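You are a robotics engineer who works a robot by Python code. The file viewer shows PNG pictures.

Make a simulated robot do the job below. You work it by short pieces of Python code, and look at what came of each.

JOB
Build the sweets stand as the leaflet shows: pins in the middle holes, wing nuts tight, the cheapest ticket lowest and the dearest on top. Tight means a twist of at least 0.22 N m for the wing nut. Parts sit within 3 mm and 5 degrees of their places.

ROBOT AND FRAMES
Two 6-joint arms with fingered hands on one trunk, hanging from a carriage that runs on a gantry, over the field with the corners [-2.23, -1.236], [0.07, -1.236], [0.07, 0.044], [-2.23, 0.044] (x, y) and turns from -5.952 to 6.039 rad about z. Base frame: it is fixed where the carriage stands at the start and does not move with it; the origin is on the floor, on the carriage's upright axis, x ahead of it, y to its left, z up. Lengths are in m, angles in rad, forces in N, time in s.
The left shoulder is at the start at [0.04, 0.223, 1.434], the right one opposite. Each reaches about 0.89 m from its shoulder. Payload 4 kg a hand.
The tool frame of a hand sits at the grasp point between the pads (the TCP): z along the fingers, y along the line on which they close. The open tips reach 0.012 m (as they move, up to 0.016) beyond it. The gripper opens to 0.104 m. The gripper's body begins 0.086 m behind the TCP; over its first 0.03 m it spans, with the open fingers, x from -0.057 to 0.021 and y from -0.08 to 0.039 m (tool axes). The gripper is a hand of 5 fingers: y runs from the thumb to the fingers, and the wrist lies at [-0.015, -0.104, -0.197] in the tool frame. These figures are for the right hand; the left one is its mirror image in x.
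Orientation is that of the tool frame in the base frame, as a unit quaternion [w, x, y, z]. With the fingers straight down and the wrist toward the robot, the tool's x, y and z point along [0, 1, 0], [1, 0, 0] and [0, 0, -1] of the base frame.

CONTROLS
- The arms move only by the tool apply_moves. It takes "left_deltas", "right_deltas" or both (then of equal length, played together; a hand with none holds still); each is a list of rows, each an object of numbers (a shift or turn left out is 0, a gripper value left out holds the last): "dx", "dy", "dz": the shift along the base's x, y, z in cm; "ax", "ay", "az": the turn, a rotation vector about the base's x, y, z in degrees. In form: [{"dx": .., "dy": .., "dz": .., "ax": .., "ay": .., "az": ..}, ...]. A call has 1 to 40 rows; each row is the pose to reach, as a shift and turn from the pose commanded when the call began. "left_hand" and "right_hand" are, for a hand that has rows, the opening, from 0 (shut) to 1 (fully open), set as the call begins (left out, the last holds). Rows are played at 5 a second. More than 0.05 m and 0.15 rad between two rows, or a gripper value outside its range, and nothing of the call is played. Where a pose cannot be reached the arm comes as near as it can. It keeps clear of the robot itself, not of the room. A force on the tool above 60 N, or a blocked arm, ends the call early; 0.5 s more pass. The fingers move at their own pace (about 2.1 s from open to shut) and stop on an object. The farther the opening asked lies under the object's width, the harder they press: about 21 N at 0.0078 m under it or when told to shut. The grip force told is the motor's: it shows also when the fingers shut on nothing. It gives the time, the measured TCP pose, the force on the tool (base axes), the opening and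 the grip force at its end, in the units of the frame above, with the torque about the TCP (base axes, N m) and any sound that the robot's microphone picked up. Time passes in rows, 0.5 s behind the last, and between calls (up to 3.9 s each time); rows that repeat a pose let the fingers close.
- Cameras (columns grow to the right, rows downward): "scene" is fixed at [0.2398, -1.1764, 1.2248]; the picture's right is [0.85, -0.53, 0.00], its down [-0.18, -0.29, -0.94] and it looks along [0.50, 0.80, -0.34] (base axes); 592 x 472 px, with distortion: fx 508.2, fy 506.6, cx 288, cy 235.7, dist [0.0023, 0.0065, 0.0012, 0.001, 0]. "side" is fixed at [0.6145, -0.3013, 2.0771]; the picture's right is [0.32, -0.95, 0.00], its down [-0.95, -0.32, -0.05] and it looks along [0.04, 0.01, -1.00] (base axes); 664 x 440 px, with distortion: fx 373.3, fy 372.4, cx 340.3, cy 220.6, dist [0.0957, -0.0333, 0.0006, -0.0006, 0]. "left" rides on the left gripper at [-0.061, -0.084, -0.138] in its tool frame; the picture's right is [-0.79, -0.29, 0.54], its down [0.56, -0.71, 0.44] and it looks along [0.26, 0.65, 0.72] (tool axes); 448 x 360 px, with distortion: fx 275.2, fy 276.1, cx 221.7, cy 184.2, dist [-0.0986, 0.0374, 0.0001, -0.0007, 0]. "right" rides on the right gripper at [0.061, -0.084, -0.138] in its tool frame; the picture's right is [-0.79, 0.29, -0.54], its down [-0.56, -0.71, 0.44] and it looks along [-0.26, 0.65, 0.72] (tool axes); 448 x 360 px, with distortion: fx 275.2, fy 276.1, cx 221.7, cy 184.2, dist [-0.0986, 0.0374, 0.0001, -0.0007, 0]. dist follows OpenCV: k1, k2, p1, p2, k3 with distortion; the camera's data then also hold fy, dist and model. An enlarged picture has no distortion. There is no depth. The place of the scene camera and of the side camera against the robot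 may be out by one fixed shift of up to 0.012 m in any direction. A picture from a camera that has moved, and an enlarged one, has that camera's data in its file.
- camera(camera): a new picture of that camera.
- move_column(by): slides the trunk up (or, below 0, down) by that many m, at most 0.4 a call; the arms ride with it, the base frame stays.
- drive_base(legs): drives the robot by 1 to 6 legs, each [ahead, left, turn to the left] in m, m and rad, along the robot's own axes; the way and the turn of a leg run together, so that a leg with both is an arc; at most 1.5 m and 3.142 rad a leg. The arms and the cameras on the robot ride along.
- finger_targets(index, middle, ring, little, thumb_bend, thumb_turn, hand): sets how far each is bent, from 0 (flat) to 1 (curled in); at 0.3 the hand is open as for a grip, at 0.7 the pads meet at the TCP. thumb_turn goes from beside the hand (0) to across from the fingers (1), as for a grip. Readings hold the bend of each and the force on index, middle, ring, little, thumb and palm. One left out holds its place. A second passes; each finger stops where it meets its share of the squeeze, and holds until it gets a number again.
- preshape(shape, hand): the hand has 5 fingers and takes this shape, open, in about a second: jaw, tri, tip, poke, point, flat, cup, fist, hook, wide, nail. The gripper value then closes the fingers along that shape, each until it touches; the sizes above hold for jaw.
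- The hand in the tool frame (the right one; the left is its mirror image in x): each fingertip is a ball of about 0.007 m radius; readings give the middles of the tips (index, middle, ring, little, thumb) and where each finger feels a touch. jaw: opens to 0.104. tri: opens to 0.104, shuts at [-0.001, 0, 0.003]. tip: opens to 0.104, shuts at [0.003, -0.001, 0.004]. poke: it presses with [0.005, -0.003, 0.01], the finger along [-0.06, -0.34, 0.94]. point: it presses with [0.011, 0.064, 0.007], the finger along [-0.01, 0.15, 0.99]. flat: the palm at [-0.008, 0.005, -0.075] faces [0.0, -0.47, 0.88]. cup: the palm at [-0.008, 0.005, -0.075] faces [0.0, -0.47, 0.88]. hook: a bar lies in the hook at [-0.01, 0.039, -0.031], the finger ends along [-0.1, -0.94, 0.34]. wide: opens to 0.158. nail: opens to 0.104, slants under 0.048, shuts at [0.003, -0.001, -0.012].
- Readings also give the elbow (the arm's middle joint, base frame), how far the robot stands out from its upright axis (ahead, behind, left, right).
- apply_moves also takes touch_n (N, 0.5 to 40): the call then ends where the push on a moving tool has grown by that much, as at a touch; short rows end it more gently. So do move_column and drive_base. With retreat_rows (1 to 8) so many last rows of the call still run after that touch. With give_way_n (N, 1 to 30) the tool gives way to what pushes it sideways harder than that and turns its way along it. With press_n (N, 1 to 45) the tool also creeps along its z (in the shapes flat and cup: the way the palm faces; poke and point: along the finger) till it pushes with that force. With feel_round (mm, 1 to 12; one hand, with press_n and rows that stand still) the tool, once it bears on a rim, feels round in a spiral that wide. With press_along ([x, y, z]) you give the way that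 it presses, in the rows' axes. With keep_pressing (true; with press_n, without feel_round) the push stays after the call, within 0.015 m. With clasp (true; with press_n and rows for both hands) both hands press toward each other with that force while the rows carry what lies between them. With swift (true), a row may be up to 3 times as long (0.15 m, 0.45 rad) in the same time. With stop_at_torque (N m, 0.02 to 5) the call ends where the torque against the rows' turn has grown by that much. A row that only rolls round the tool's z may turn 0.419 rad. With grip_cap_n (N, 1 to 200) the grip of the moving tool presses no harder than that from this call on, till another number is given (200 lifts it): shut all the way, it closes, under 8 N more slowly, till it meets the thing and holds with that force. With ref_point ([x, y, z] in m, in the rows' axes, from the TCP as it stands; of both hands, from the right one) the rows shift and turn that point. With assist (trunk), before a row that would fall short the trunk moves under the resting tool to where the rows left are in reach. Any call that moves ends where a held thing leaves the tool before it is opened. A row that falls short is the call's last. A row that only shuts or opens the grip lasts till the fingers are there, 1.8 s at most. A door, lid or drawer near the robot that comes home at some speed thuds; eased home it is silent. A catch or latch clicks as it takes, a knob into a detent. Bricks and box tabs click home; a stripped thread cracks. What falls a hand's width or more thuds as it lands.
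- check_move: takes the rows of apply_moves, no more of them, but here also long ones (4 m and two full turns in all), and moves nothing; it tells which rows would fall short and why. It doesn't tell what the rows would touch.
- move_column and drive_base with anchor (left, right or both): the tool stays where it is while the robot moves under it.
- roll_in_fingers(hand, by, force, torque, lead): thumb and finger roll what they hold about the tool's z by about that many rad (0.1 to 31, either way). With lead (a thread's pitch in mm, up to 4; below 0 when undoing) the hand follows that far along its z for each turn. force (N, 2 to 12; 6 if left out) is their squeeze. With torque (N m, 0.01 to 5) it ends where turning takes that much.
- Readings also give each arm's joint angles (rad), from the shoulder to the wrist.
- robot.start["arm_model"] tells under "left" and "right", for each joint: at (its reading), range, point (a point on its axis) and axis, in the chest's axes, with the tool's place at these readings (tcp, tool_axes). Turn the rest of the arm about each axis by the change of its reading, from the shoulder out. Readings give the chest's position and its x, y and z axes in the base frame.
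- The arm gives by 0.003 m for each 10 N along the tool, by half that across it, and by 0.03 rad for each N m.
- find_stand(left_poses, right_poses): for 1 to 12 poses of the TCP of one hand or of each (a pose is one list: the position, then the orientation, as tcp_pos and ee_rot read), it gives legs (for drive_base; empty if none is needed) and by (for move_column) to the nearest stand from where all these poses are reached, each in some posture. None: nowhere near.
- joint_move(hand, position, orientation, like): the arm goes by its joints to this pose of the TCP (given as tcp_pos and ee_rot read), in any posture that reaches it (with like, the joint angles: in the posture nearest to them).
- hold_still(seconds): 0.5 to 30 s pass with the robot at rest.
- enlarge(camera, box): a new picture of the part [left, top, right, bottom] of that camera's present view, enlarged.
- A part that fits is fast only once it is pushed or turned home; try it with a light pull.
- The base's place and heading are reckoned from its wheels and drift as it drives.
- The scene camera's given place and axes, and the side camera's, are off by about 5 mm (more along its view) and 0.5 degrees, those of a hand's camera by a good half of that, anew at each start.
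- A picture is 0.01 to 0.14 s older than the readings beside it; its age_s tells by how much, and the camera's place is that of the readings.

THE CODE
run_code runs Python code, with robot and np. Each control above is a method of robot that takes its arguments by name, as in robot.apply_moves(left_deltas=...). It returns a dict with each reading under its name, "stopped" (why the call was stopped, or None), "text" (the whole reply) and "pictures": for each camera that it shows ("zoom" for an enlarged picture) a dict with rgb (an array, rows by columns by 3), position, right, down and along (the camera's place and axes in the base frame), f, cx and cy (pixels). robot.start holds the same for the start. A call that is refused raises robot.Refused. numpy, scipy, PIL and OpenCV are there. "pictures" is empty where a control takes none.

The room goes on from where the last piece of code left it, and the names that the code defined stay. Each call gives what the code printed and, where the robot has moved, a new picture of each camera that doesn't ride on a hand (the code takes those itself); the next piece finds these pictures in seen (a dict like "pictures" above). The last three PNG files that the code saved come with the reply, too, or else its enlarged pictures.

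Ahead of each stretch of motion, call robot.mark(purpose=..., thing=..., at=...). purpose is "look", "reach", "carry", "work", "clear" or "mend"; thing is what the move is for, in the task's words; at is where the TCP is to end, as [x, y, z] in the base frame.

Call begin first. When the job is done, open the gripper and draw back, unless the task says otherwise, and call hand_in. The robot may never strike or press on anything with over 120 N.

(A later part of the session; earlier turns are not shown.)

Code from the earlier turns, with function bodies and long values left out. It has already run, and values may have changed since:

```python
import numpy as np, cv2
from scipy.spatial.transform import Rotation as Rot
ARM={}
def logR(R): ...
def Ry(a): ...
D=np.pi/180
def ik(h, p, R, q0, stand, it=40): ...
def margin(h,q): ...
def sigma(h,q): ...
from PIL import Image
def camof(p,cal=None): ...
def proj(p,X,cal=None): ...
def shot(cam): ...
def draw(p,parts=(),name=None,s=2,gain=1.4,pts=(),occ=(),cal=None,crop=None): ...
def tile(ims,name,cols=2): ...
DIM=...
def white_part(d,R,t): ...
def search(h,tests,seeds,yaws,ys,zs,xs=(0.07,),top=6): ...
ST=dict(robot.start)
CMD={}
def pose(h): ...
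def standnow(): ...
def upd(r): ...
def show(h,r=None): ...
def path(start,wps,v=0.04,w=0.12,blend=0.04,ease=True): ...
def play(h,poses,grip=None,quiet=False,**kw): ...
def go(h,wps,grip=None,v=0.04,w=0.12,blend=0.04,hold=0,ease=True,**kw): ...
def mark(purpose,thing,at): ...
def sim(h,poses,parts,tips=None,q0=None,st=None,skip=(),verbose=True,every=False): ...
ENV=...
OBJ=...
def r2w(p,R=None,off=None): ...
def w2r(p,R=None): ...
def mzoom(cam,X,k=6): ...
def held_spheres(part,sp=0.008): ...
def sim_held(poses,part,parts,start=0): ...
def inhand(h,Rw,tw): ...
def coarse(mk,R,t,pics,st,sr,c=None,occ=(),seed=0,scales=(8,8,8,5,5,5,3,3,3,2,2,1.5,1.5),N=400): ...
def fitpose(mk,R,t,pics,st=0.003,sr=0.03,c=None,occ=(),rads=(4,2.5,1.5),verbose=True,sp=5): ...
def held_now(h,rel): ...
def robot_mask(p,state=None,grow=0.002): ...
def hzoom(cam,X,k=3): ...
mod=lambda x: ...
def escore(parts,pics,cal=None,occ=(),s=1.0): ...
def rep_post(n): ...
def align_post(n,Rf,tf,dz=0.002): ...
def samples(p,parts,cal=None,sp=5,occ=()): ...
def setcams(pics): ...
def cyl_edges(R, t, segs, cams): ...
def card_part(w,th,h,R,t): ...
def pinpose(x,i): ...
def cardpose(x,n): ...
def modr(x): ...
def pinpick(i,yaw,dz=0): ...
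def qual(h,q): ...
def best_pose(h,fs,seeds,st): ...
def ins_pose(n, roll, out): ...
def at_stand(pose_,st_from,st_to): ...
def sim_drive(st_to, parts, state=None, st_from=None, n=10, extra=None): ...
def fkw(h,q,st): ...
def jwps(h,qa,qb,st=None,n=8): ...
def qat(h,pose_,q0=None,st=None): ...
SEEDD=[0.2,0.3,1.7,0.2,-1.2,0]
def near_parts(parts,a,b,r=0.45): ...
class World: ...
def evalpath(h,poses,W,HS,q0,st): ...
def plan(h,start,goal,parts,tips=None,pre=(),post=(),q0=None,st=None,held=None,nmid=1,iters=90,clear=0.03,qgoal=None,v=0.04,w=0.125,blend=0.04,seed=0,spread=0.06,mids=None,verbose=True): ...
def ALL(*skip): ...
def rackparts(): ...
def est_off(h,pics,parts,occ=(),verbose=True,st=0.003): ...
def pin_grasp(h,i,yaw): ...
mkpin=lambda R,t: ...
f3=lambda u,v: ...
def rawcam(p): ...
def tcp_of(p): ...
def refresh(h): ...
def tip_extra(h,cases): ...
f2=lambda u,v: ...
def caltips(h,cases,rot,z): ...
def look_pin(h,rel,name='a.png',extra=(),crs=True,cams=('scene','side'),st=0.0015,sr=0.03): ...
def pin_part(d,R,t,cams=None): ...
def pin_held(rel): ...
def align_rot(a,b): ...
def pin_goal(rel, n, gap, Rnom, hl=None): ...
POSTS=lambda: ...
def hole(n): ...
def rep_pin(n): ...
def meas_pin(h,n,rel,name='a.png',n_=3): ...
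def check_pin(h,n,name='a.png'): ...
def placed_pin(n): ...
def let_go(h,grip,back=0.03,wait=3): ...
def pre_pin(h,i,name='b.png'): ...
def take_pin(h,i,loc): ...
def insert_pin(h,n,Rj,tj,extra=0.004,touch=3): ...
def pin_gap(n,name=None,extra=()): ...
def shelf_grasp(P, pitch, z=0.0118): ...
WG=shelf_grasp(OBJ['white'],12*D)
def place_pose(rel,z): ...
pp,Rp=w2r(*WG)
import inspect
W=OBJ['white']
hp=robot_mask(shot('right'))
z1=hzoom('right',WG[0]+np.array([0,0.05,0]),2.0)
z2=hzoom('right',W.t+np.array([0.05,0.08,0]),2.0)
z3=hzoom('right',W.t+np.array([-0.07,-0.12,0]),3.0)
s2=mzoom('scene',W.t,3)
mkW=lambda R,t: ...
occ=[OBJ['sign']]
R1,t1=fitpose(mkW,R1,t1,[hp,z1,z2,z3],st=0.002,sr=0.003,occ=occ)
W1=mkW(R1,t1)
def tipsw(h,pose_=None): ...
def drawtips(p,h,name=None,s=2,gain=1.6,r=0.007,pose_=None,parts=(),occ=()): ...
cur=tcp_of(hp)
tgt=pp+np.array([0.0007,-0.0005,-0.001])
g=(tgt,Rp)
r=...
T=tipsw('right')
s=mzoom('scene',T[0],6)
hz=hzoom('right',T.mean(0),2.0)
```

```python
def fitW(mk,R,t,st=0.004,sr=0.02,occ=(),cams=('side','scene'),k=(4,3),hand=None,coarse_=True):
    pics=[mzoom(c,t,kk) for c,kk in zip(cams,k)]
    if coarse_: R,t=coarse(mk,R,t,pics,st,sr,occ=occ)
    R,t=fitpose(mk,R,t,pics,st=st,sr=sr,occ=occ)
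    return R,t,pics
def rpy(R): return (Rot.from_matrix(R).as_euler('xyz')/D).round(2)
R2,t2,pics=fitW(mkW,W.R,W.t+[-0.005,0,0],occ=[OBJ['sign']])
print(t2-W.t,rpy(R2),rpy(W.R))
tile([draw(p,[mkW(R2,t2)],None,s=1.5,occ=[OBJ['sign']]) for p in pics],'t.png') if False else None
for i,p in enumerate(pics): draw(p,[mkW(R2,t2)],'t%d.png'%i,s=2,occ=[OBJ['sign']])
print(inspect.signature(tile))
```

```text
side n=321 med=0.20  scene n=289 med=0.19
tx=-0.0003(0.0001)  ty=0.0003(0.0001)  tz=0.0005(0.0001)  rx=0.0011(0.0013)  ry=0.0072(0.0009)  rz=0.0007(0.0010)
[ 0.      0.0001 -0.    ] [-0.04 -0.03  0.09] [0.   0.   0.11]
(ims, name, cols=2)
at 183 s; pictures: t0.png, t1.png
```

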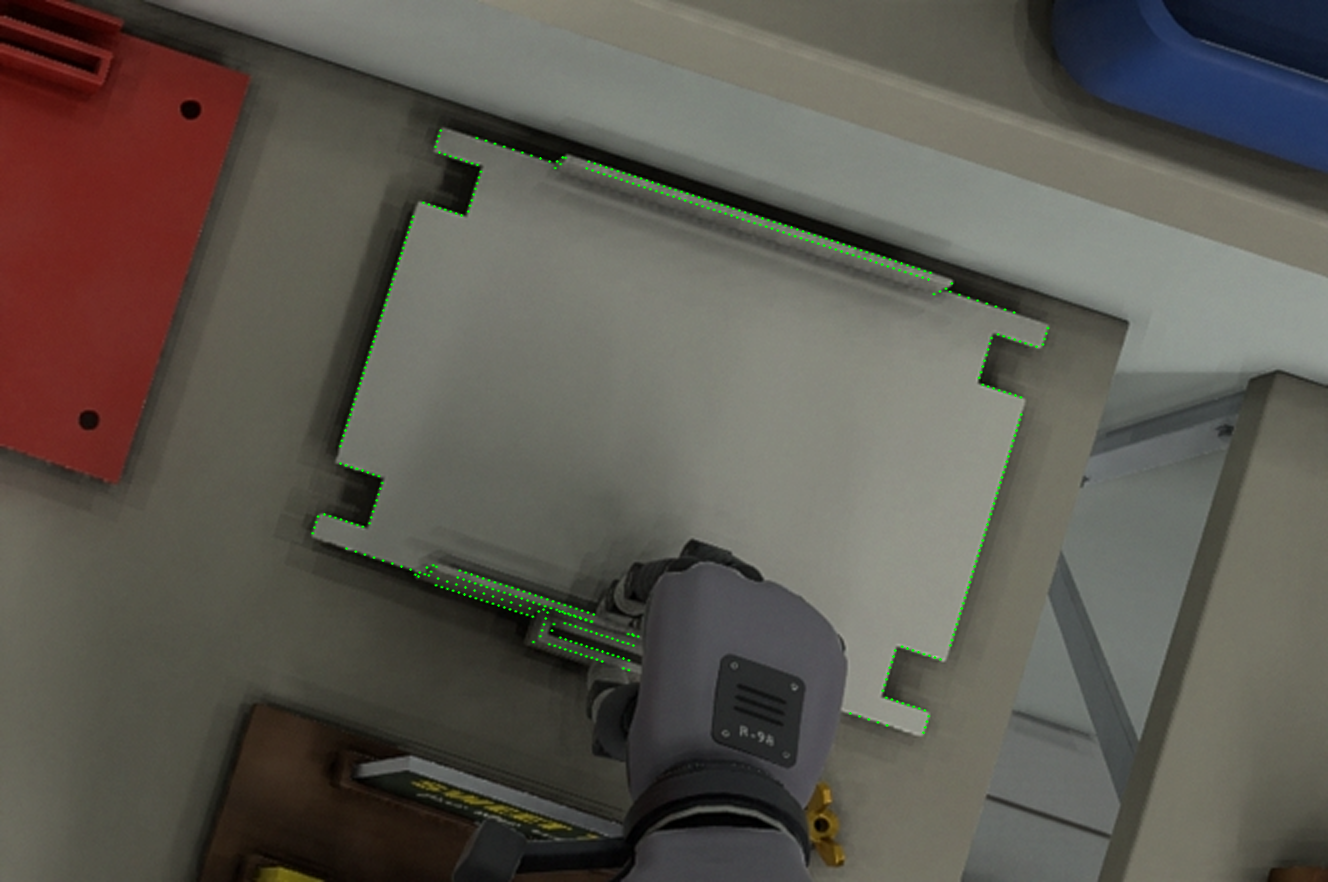

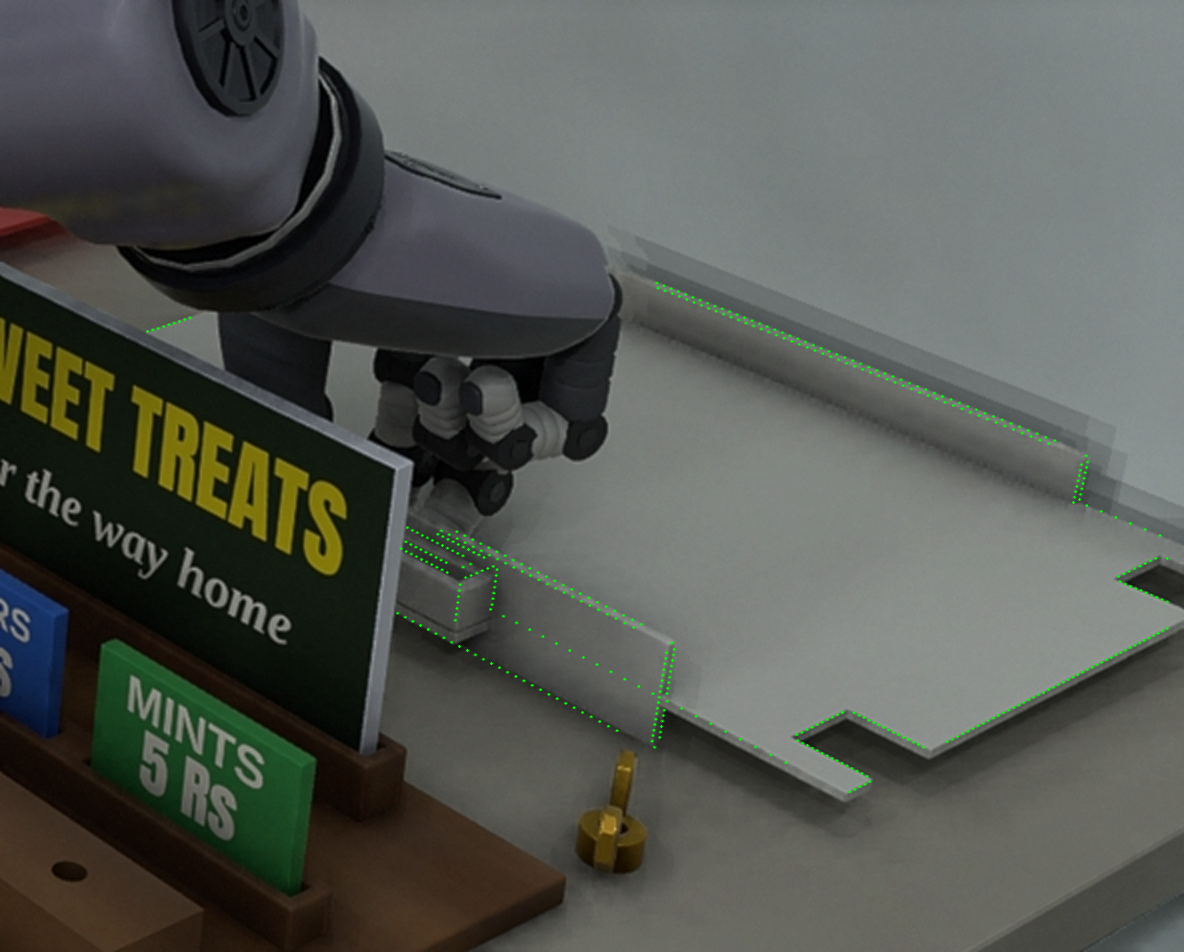

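```python
p0,R0=CMD['right']
mark('carry','middle shelf',[0.62,-0.26,0.95])
r=play('right',[(p0+[0,0,z],R0) for z in (0.002,0.005,0.009,0.013,0.017,0.02)])
print(ST['right_fingertips'], ST['right_touch'])
R3,t3,pics=fitW(mkW,W.R,W.t+[0,0,0.012],st=0.005,sr=0.05,occ=[OBJ['sign']])
print(t3-W.t,rpy(R3))
for i,p in enumerate(pics): draw(p,[mkW(R3,t3)],'t%d.png'%i,s=2,occ=[OBJ['sign']])
```

```text
t=184.3 right p [ 0.8662 -0.6931  0.8424] err mm [ 1.1  2.7 -0.4] deg [-0.14  0.47 -0.36] F [-0.8, 0.6, -1.9] T [0.04, 0.16, -0.03] w 0.007 g 21.0 ff [12.5, 8.8, 0.0, 0.0, 21.0, 0.1] q [ 0.45  0.37  1.1  -0.   -0.79  0.45] chest z 1.2954 stopped None
    {'right_touch': [[0.0056, 0.0032, 0.0048], [-0.01, 0.0028, 0.0027], None, None, [-0.0008, -0.0148, 0.004]], "right joints allow a turn about the tool's z of": [1.222, -1.222]}
[[0.0059, 0.0072, 0.0043], [-0.0101, 0.0074, 0.0035], [-0.0273, -0.0051, -0.0646], [-0.0429, -0.0075, -0.0701], [0.0007, -0.0201, 0.002]] [[0.0056, 0.0032, 0.0048], [-0.01, 0.0028, 0.0027], None, None, [-0.0008, -0.0148, 0.004]]
side n=340 med=0.26  scene n=334 med=0.25
tx=-0.0002(0.0001)  ty=0.0000(0.0001)  tz=0.0003(0.0001)  rx=-0.0025(0.0011)  ry=0.0056(0.0009)  rz=-0.0013(0.0011)
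[-0.0025  0.001   0.0081] [-0.03  5.   -0.34]
at 184 s; pictures: scene, side, t0.png, t1.png
```

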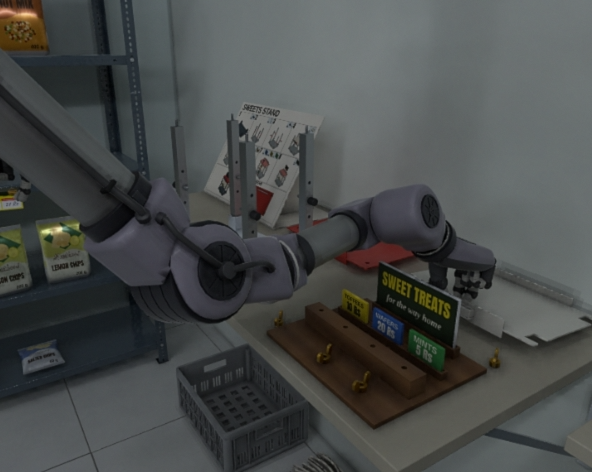

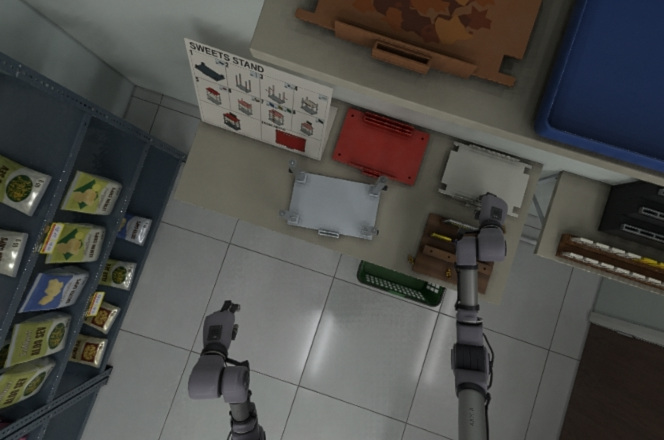

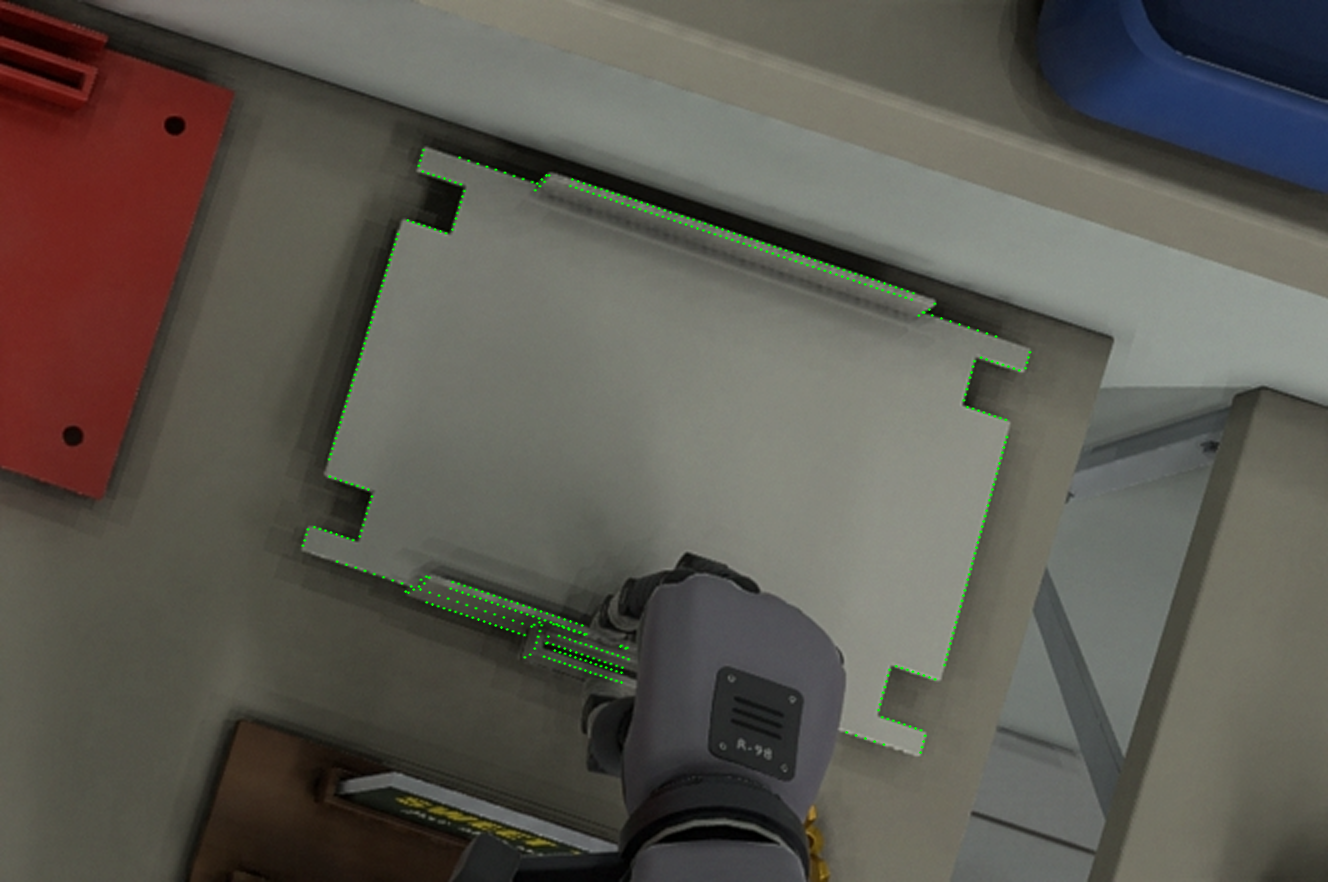

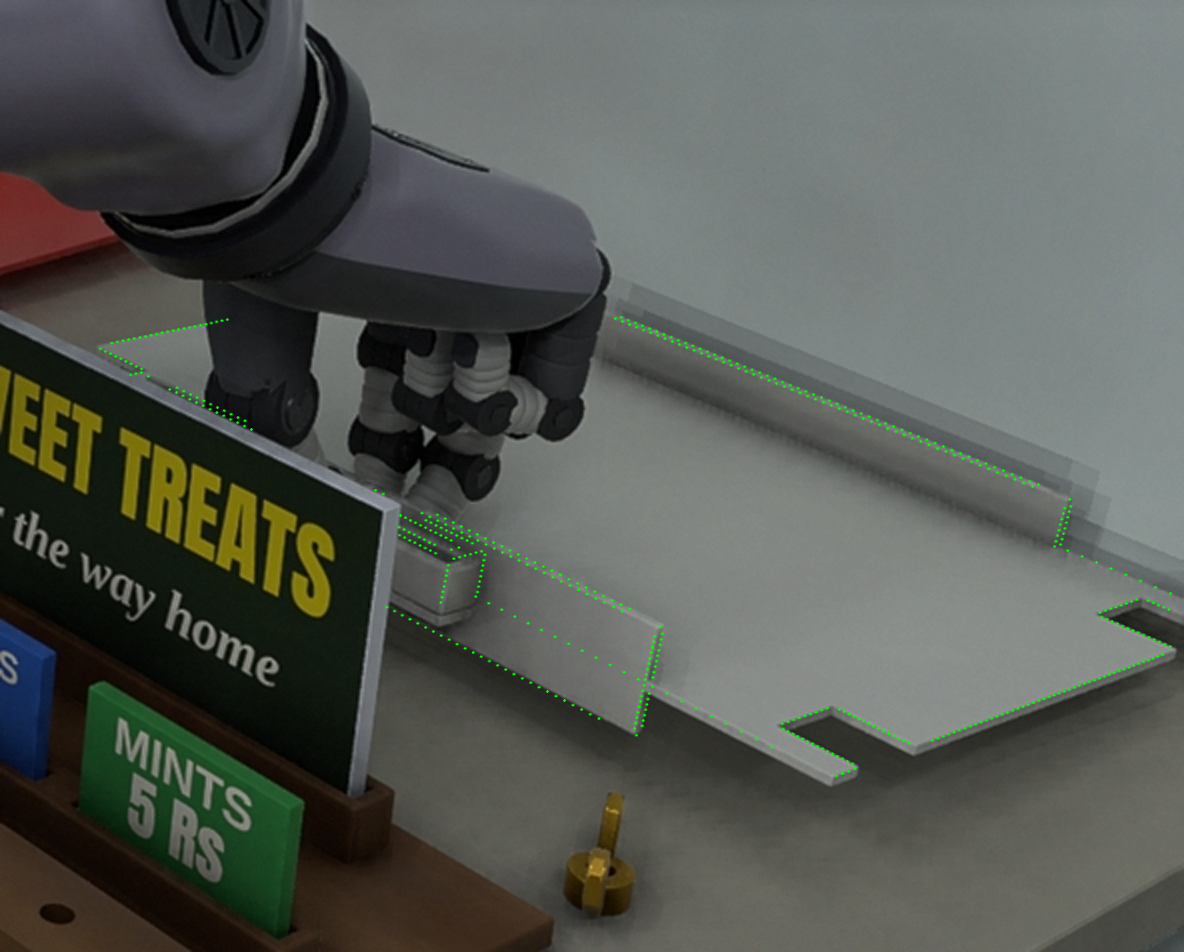

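```python
p0,R0=CMD['right']
r=play('right',[(p0+np.array([-0.002,0,0.008])*s,Ry(-5*D*s)@R0) for s in (0.15,0.4,0.65,0.87,1)])
print(ST['right_fingertips'], ST['right_touch'])
R3,t3,pics=fitW(mkW,Ry(2*D)@W.R,W.t+[-0.004,0.001,0.02],st=0.005,sr=0.05,occ=[OBJ['sign']])
print(t3-W.t,rpy(R3))
for i,p in enumerate(pics): draw(p,[mkW(R3,t3)],'t%d.png'%i,s=2,occ=[OBJ['sign']])
```

```text
t=185.7 right p [ 0.8654 -0.6943  0.8491] err mm [ 2.3  1.5 -1.7] deg [-0.05  0.09  0.3 ] F [-0.8, 0.0, -2.7] T [-0.04, 0.23, -0.01] w 0.0063 g 21.4 ff [13.4, 9.6, 0.0, 0.1, 22.7, 0.0] q [ 0.39  0.38  1.16 -0.07 -0.7   0.52] chest z 1.2954 stopped None
    {'right_touch': [[0.0056, 0.0033, 0.0027], [-0.0105, 0.0033, 0.0029], None, None, [-0.0008, -0.0148, 0.0042]], "right joints allow a turn about the tool's z of": [1.571, -1.396]}
[[0.0059, 0.0072, 0.0043], [-0.0102, 0.0081, 0.0044], [-0.0273, -0.0051, -0.0646], [-0.0429, -0.0075, -0.0701], [-0.0012, -0.0187, 0.0022]] [[0.0056, 0.0033, 0.0027], [-0.0105, 0.0033, 0.0029], None, None, [-0.0008, -0.0148, 0.0042]]
side n=346 med=0.25  scene n=340 med=0.26
tx=-0.0008(0.0001)  ty=0.0001(0.0001)  tz=0.0008(0.0001)  rx=0.0002(0.0011)  ry=0.0103(0.0009)  rz=0.0011(0.0011)
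[-0.0028  0.0028  0.0178] [-1.32  3.37  1.34]
at 186 s; pictures: scene, side, t0.png, t1.png
```

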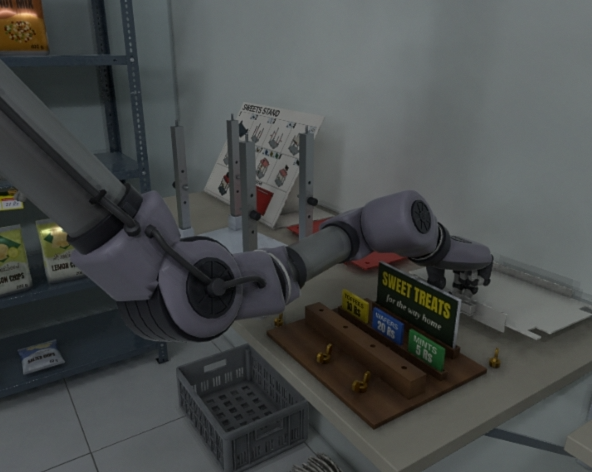

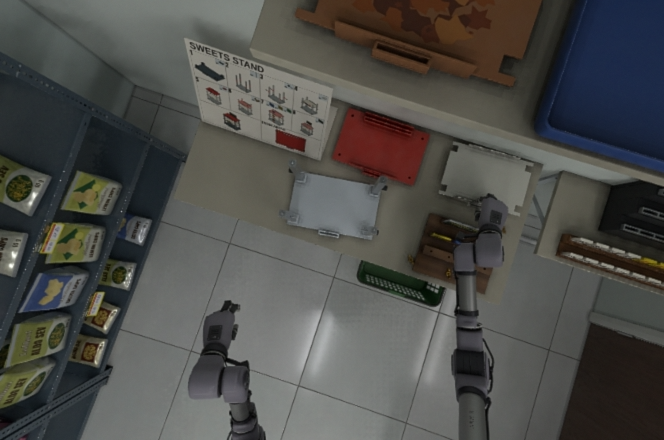

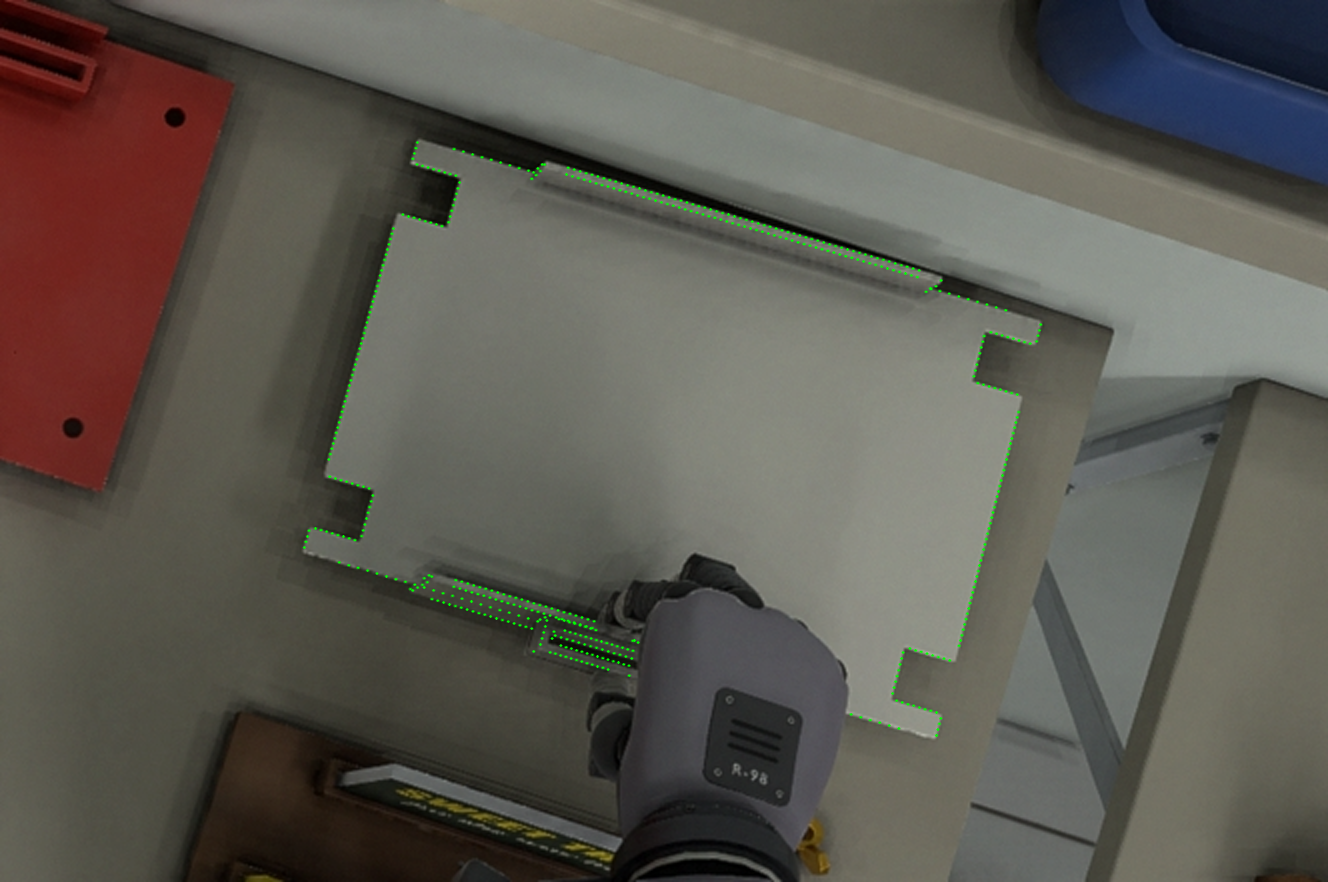

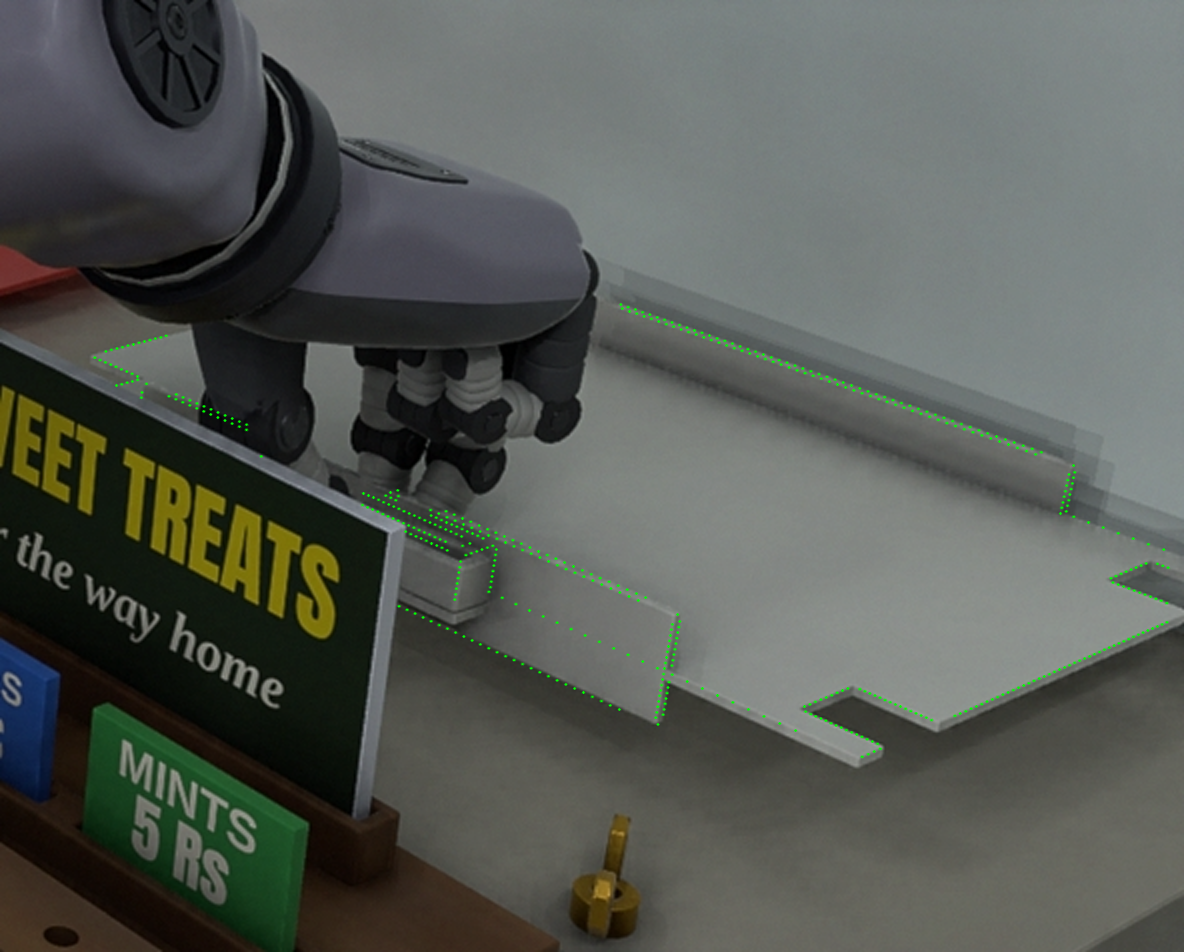

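```python
r=upd(robot.hold_still(seconds=2.0)); show('right')
R4,t4,pics=fitW(mkW,R3,t3,st=0.002,sr=0.02,occ=[OBJ['sign']],coarse_=False)
print(t4-W.t,rpy(R4))
rel=inhand('right',R4,t4); print(rel)
hp=robot_mask(shot('right')); draw(hp,[mkW(R4,t4)],'h.png',s=3)
hz=hzoom('right',r2w(pose('right')[0]),3); draw(hz,[],'h2.png',s=2,gain=2.0)
```

```text
t=187.7 right p [ 0.8653 -0.6943  0.8489] err mm [ 2.2  1.5 -1.9] deg [-0.05  0.09  0.3 ] F [-0.8, -0.6, -2.9] T [0.01, 0.28, -0.02] w 0.0057 g 20.5 ff [13.8, 9.4, 0.0, 0.1, 22.8, 0.0] q [ 0.39  0.38  1.16 -0.07 -0.7   0.52] chest z 1.2954 stopped None
    {'left_mean force': [-0.19, -0.19, -0.12], 'right_mean force': [-0.06, -0.02, -2.92], 'right_touch': [[0.0062, 0.0038, 0.0021], [-0.0097, 0.0028, 0.0035], None, None, [0.0002, -0.0157, 0.0035]]}
side n=347 med=0.27  scene n=335 med=0.29
tx=0.0000(0.0001)  ty=-0.0012(0.0001)  tz=-0.0001(0.0001)  rx=0.0218(0.0011)  ry=-0.0024(0.0009)  rz=-0.0201(0.0011)
[-0.0028  0.0016  0.0177] [-0.07  3.22  0.26]
(array([[ 0.0026,  1.    ,  0.0012],
       [ 0.9384, -0.0028,  0.3456],
       [ 0.3456,  0.0002, -0.9384]]), array([0.0006, 0.0852, 0.0482]))
at 188 s; pictures: scene, side, h.png, h2.png
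```

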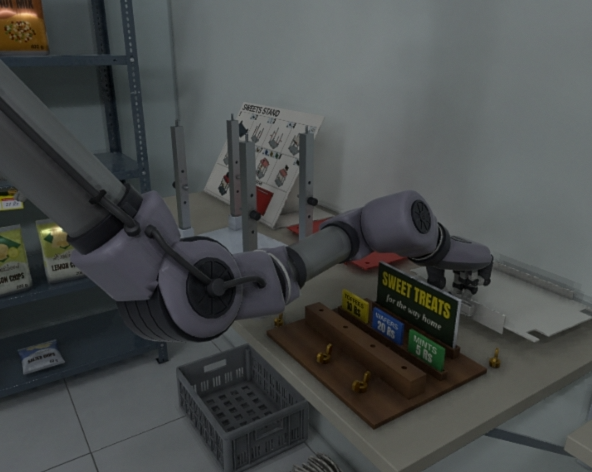

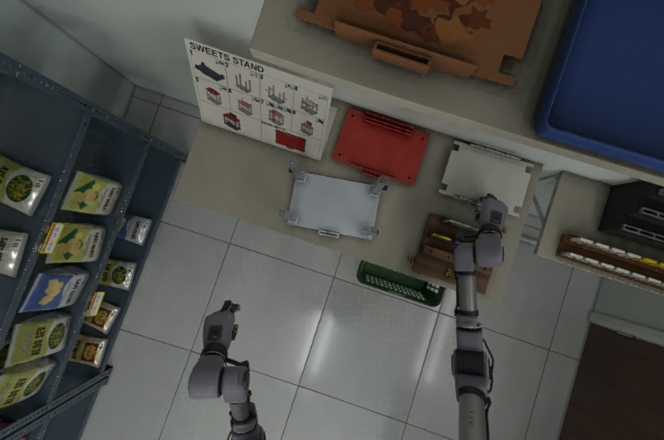

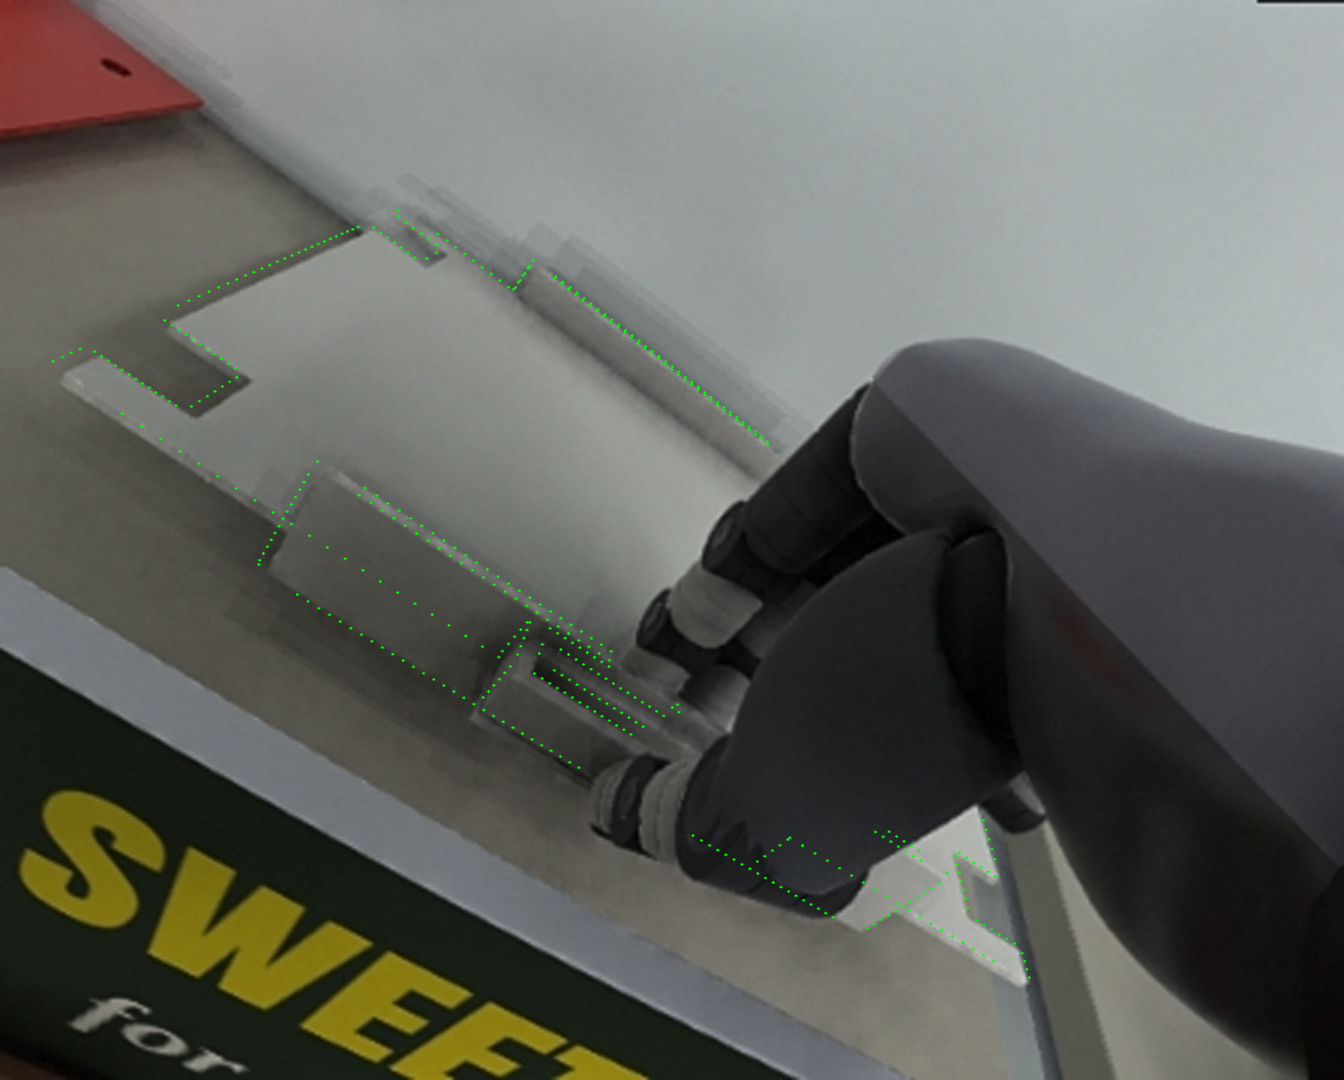

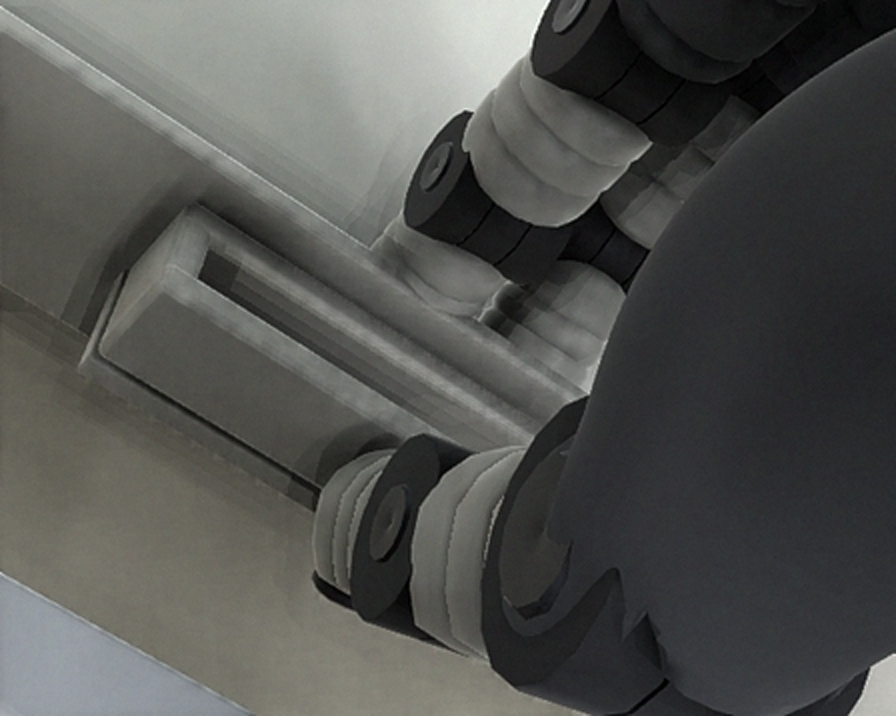

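```python
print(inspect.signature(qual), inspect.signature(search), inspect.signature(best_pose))
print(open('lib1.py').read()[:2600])
def place_q(st,zs=(1.10,1.06,1.0,0.94),q0=None,rel_=None):
    rel_=rel if rel_ is None else rel_
    q=np.array(SEEDD if q0 is None else q0,float); out=[]
    for z in zs:
        p,R=place_pose(rel_,z); q,e=ik('right',p,R,q,st,60); out.append((round(e,4),round(sigma('right',q),3),round(margin('right',q),2),q.round(2)))
    return out
for st in [standnow(),(0.064,-0.524,0.478,1.36),(0.064,-0.524,0.478,1.43),(-0.08,-0.1,0.4,1.36),(-0.08,-0.2,0.4,1.36),(0,0,0,1.36),(0.0,-0.35,0.478,1.36),(0.0,-0.35,0.478,1.43)]:
    print(st); [print('   ',o) for o in place_q(st)]
```

```text
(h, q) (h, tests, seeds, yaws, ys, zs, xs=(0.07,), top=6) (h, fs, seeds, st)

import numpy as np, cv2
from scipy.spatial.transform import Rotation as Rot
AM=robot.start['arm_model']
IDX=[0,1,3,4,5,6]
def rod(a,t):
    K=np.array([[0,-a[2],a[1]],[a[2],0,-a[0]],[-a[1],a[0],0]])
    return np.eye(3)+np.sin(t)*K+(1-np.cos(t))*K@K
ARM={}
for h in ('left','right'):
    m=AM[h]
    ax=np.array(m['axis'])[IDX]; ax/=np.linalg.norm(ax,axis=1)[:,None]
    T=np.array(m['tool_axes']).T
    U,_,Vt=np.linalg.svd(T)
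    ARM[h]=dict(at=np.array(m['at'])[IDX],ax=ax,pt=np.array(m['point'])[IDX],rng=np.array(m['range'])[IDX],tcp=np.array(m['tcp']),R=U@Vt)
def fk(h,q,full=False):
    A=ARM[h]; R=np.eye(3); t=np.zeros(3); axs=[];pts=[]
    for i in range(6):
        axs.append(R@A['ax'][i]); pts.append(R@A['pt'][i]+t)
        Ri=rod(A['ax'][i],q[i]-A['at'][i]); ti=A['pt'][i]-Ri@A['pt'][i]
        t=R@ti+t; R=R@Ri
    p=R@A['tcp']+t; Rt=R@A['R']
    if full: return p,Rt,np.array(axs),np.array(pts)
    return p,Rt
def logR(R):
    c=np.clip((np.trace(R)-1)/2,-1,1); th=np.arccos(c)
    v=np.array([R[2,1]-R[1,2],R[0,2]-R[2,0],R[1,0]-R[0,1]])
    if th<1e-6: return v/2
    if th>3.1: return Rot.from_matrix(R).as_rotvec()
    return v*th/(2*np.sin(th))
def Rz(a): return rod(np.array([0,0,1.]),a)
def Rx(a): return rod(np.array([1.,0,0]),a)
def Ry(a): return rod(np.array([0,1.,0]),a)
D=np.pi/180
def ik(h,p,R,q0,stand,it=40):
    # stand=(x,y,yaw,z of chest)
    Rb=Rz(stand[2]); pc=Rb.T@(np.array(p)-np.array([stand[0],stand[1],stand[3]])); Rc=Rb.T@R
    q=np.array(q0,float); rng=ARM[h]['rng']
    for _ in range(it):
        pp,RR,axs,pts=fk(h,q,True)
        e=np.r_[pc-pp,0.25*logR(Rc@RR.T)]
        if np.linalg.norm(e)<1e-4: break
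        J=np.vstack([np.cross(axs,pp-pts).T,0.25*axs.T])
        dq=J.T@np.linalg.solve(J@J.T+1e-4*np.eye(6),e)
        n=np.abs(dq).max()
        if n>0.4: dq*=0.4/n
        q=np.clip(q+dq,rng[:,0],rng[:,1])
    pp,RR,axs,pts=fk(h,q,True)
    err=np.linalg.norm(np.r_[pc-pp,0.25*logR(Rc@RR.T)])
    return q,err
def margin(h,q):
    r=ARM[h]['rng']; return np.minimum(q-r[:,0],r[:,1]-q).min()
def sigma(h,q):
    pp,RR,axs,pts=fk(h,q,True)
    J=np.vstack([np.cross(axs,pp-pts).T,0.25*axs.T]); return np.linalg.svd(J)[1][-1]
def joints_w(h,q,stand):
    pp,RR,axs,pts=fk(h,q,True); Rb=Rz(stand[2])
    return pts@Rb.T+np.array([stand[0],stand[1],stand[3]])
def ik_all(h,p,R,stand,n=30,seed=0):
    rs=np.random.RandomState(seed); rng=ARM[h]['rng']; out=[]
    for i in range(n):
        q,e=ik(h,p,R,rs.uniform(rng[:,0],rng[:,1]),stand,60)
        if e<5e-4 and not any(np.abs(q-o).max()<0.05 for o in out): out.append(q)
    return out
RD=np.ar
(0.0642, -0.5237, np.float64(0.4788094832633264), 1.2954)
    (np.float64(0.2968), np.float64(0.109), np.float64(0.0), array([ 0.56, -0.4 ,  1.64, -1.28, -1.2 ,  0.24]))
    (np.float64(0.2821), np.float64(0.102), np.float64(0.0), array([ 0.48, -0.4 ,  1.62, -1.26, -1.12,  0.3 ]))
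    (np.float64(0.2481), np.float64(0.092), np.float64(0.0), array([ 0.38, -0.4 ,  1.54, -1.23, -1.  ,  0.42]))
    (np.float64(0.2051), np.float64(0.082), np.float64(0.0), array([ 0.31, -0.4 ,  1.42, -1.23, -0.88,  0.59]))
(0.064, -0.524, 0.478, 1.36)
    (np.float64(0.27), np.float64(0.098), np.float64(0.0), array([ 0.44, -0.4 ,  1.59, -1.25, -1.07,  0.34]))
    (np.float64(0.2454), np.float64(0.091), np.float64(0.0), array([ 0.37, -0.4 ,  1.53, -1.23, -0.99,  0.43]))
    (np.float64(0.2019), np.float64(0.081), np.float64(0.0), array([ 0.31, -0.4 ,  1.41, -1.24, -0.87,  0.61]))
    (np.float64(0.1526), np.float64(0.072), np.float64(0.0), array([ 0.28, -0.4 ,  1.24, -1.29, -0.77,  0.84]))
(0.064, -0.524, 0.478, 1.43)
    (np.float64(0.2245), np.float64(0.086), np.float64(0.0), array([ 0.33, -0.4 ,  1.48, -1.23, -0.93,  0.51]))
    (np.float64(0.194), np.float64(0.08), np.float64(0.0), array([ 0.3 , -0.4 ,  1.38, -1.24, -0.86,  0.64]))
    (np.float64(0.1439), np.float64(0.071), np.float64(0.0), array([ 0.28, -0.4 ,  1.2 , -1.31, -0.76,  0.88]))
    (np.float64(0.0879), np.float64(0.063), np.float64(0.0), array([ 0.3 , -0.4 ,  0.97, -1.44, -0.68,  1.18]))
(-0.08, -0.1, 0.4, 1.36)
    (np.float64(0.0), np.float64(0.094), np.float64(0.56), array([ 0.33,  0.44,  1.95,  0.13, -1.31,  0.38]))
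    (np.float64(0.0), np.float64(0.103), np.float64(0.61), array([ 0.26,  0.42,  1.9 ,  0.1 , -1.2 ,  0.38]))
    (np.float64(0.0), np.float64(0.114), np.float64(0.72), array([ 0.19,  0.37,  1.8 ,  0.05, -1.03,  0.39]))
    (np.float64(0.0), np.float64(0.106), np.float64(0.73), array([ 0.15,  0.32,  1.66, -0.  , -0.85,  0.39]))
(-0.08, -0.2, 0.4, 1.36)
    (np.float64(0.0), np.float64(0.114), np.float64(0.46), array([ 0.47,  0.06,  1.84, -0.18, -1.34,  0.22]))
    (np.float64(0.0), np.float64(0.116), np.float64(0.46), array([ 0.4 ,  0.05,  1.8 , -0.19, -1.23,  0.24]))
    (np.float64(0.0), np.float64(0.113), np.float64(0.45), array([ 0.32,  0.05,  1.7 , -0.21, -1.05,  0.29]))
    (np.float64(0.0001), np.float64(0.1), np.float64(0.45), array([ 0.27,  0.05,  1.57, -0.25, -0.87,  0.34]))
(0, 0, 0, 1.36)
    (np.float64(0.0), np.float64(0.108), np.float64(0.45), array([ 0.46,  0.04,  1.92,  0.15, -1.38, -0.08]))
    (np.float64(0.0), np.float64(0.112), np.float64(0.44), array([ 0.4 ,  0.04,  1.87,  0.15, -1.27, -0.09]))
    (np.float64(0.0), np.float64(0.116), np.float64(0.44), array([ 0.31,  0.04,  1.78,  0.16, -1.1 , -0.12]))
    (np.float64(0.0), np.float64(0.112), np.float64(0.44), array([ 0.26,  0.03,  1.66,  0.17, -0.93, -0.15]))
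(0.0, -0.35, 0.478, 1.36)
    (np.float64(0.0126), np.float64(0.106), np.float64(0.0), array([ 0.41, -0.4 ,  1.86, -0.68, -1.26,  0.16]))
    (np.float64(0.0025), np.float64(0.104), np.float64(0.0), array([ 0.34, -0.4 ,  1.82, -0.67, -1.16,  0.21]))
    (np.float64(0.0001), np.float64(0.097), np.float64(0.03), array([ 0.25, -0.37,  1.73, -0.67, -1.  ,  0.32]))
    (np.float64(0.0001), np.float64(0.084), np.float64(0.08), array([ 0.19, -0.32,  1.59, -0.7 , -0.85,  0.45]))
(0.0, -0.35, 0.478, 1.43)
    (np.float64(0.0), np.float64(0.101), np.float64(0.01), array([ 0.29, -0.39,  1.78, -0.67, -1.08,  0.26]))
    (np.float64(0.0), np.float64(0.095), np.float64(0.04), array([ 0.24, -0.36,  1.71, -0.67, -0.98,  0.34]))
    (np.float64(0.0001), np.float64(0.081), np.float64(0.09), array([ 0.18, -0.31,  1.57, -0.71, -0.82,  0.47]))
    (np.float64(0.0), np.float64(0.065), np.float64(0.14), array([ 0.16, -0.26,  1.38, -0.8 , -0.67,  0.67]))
at 188 s; pictures: none, as the robot has not moved
```

```python
A_=standnow()
for B_ in [(-0.08,-0.17,0.478,1.2954),(-0.1,-0.15,0.478,1.2954),(-0.06,-0.15,0.4,1.2954),(-0.04,-0.12,0.3,1.2954)]:
    print(B_); [print('   ',o) for o in place_q(B_,zs=(1.125,1.06,0.94))]
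B_=(-0.08,-0.17,0.478,1.2954)
Wtool=white_part(DIM,rel[0],rel[1]); HSW=held_spheres(Wtool)
hov=w2r(*place_pose(rel,1.125)); liftp=at_stand(hov,B_,A_); print(liftp[0])
p0,R0=CMD['right']; Rl=Ry(-3.2*D)@R0
ps=path(CMD['right'],[(p0+[-0.002,0,0.03],Rl),(p0+[-0.01,0.005,0.12],Rl),liftp],v=0.022,w=0.05,blend=0.06)
o=sim('right',ps,ALL('white')); sim_held(ps,Wtool,ALL('white'))
sim_drive(B_,ALL('white'),{'right':(o['q'],ST['right_fingertips'])},extra={'right':HSW})
print(list(ENV), ARM['right']['rng'])
```

```text
(-0.08, -0.17, 0.478, 1.2954)
    (np.float64(0.0), np.float64(0.086), np.float64(0.39), array([ 0.55,  0.34,  2.01,  0.02, -1.61,  0.33]))
    (np.float64(0.0001), np.float64(0.094), np.float64(0.53), array([ 0.4 ,  0.33,  1.98, -0.01, -1.44,  0.37]))
    (np.float64(0.0), np.float64(0.114), np.float64(0.68), array([ 0.21,  0.27,  1.82, -0.1 , -1.09,  0.43]))
(-0.1, -0.15, 0.478, 1.2954)
    (np.float64(0.0), np.float64(0.087), np.float64(0.45), array([ 0.55,  0.43,  1.96,  0.11, -1.56,  0.37]))
    (np.float64(0.0), np.float64(0.095), np.float64(0.58), array([ 0.41,  0.42,  1.93,  0.07, -1.39,  0.4 ]))
    (np.float64(0.0), np.float64(0.115), np.float64(0.75), array([ 0.22,  0.35,  1.76, -0.03, -1.05,  0.44]))
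(-0.06, -0.15, 0.4, 1.2954)
    (np.float64(0.0), np.float64(0.088), np.float64(0.37), array([ 0.57,  0.24,  2.03, -0.01, -1.63,  0.24]))
    (np.float64(0.0001), np.float64(0.096), np.float64(0.51), array([ 0.41,  0.23,  2.01, -0.03, -1.45,  0.28]))
    (np.float64(0.0), np.float64(0.113), np.float64(0.59), array([ 0.21,  0.19,  1.84, -0.09, -1.1 ,  0.33]))
(-0.04, -0.12, 0.3, 1.2954)
    (np.float64(0.0), np.float64(0.09), np.float64(0.37), array([ 0.59,  0.14,  2.04, -0.01, -1.64,  0.15]))
    (np.float64(0.0), np.float64(0.098), np.float64(0.5), array([ 0.43,  0.14,  2.01, -0.02, -1.46,  0.17]))
    (np.float64(0.0), np.float64(0.113), np.float64(0.52), array([ 0.23,  0.12,  1.86, -0.06, -1.1 ,  0.2 ]))
[ 0.7665 -0.6101  1.1407]
{'n': 17, 'err': np.float64(0.0001), 'margin': np.float64(0.39), 'sigma': np.float64(0.086), 'dq': np.float64(0.07), 'clear': (0, 0.026, 'sign', 'thumb'), 'q': array([ 0.55,  0.32,  2.02,  0.01, -1.62,  0.32])}
held clear 0 (0.0208, 'wall', 'held') [0.0208, 0.0219, 0.0234, 0.0252, 0.0274, 0.031, 0.0359, 0.0417, 0.0484, 0.0556, 0.0628, 0.0701, 0.0774, 0.0848, 0.0921, 0.0979, 0.1007]
drive left (0.2681, 'goods', 'finger') ends [0.1539 0.2763 0.9509]
drive right (0.0285, 'PFR', 'held') ends [ 0.6212 -0.2554  1.1384]
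['table', 'wall', 'upper', 'goods', 'leaflet', 'table2'] [[-1.1519  2.9671]
 [-0.4014  2.5656]
 [ 0.0349  2.5133]
 [-2.8623  2.8623]
 [-2.0071  2.0071]
 [-3.002   3.002 ]]
at 188 s; pictures: none, as the robot has not moved
```

```python
mark('carry','middle shelf',w2r(*place_pose(rel,0.94))[0])
r=play('right',ps)
print(ST['right_fingertips'], ST['right_touch'], r.get('right_mean force'))
Rh,th=held_now('right',rel)
R5,t5,pics=fitW(mkW,Rh,th,st=0.003,sr=0.02,k=(3,2.5))
print(t5,t5-th,rpy(R5),rpy(Rh))
for i,p in enumerate(pics): draw(p,[mkW(R5,t5)],'t%d.png'%i,s=1.5)
```

```text
t=191.7 right p [ 0.7666 -0.6092  1.1423] err mm [0.1 0.9 1.6] deg [0.04 0.13 0.12] F [1.2, 0.2, -2.9] T [-0.03, 0.28, 0.0] w 0.006 g 21.6 ff [14.3, 9.1, 0.1, 0.0, 23.4, 0.0] q [ 0.56  0.32  2.01  0.01 -1.63  0.32] chest z 1.2954 stopped None
    {'right_touch': [[0.0061, 0.0033, 0.0022], [-0.0103, 0.0035, 0.0018], None, None, [-0.0005, -0.0159, 0.0055]], "right joints allow a turn about the tool's z of": [1.396, -1.745]}
[[0.0059, 0.0057, 0.0051], [-0.0102, 0.0064, 0.0049], [-0.0265, -0.0049, -0.066], [-0.0426, -0.0072, -0.0702], [0.0, -0.0201, 0.0024]] [[0.0061, 0.0033, 0.0022], [-0.0103, 0.0035, 0.0018], None, None, [-0.0005, -0.0159, 0.0055]] None
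side n=311 med=0.23  scene n=366 med=0.29
tx=0.0006(0.0001)  ty=0.0002(0.0001)  tz=0.0004(0.0001)  rx=0.0018(0.0008)  ry=-0.0048(0.0008)  rz=-0.0028(0.0011)
[ 0.8651 -0.6038  1.1282] [ 0.0004 -0.0049  0.0018] [-0.86  0.15  6.39] [0.06 0.12 7.84]
at 192 s; pictures: scene, side, t0.png, t1.png
```

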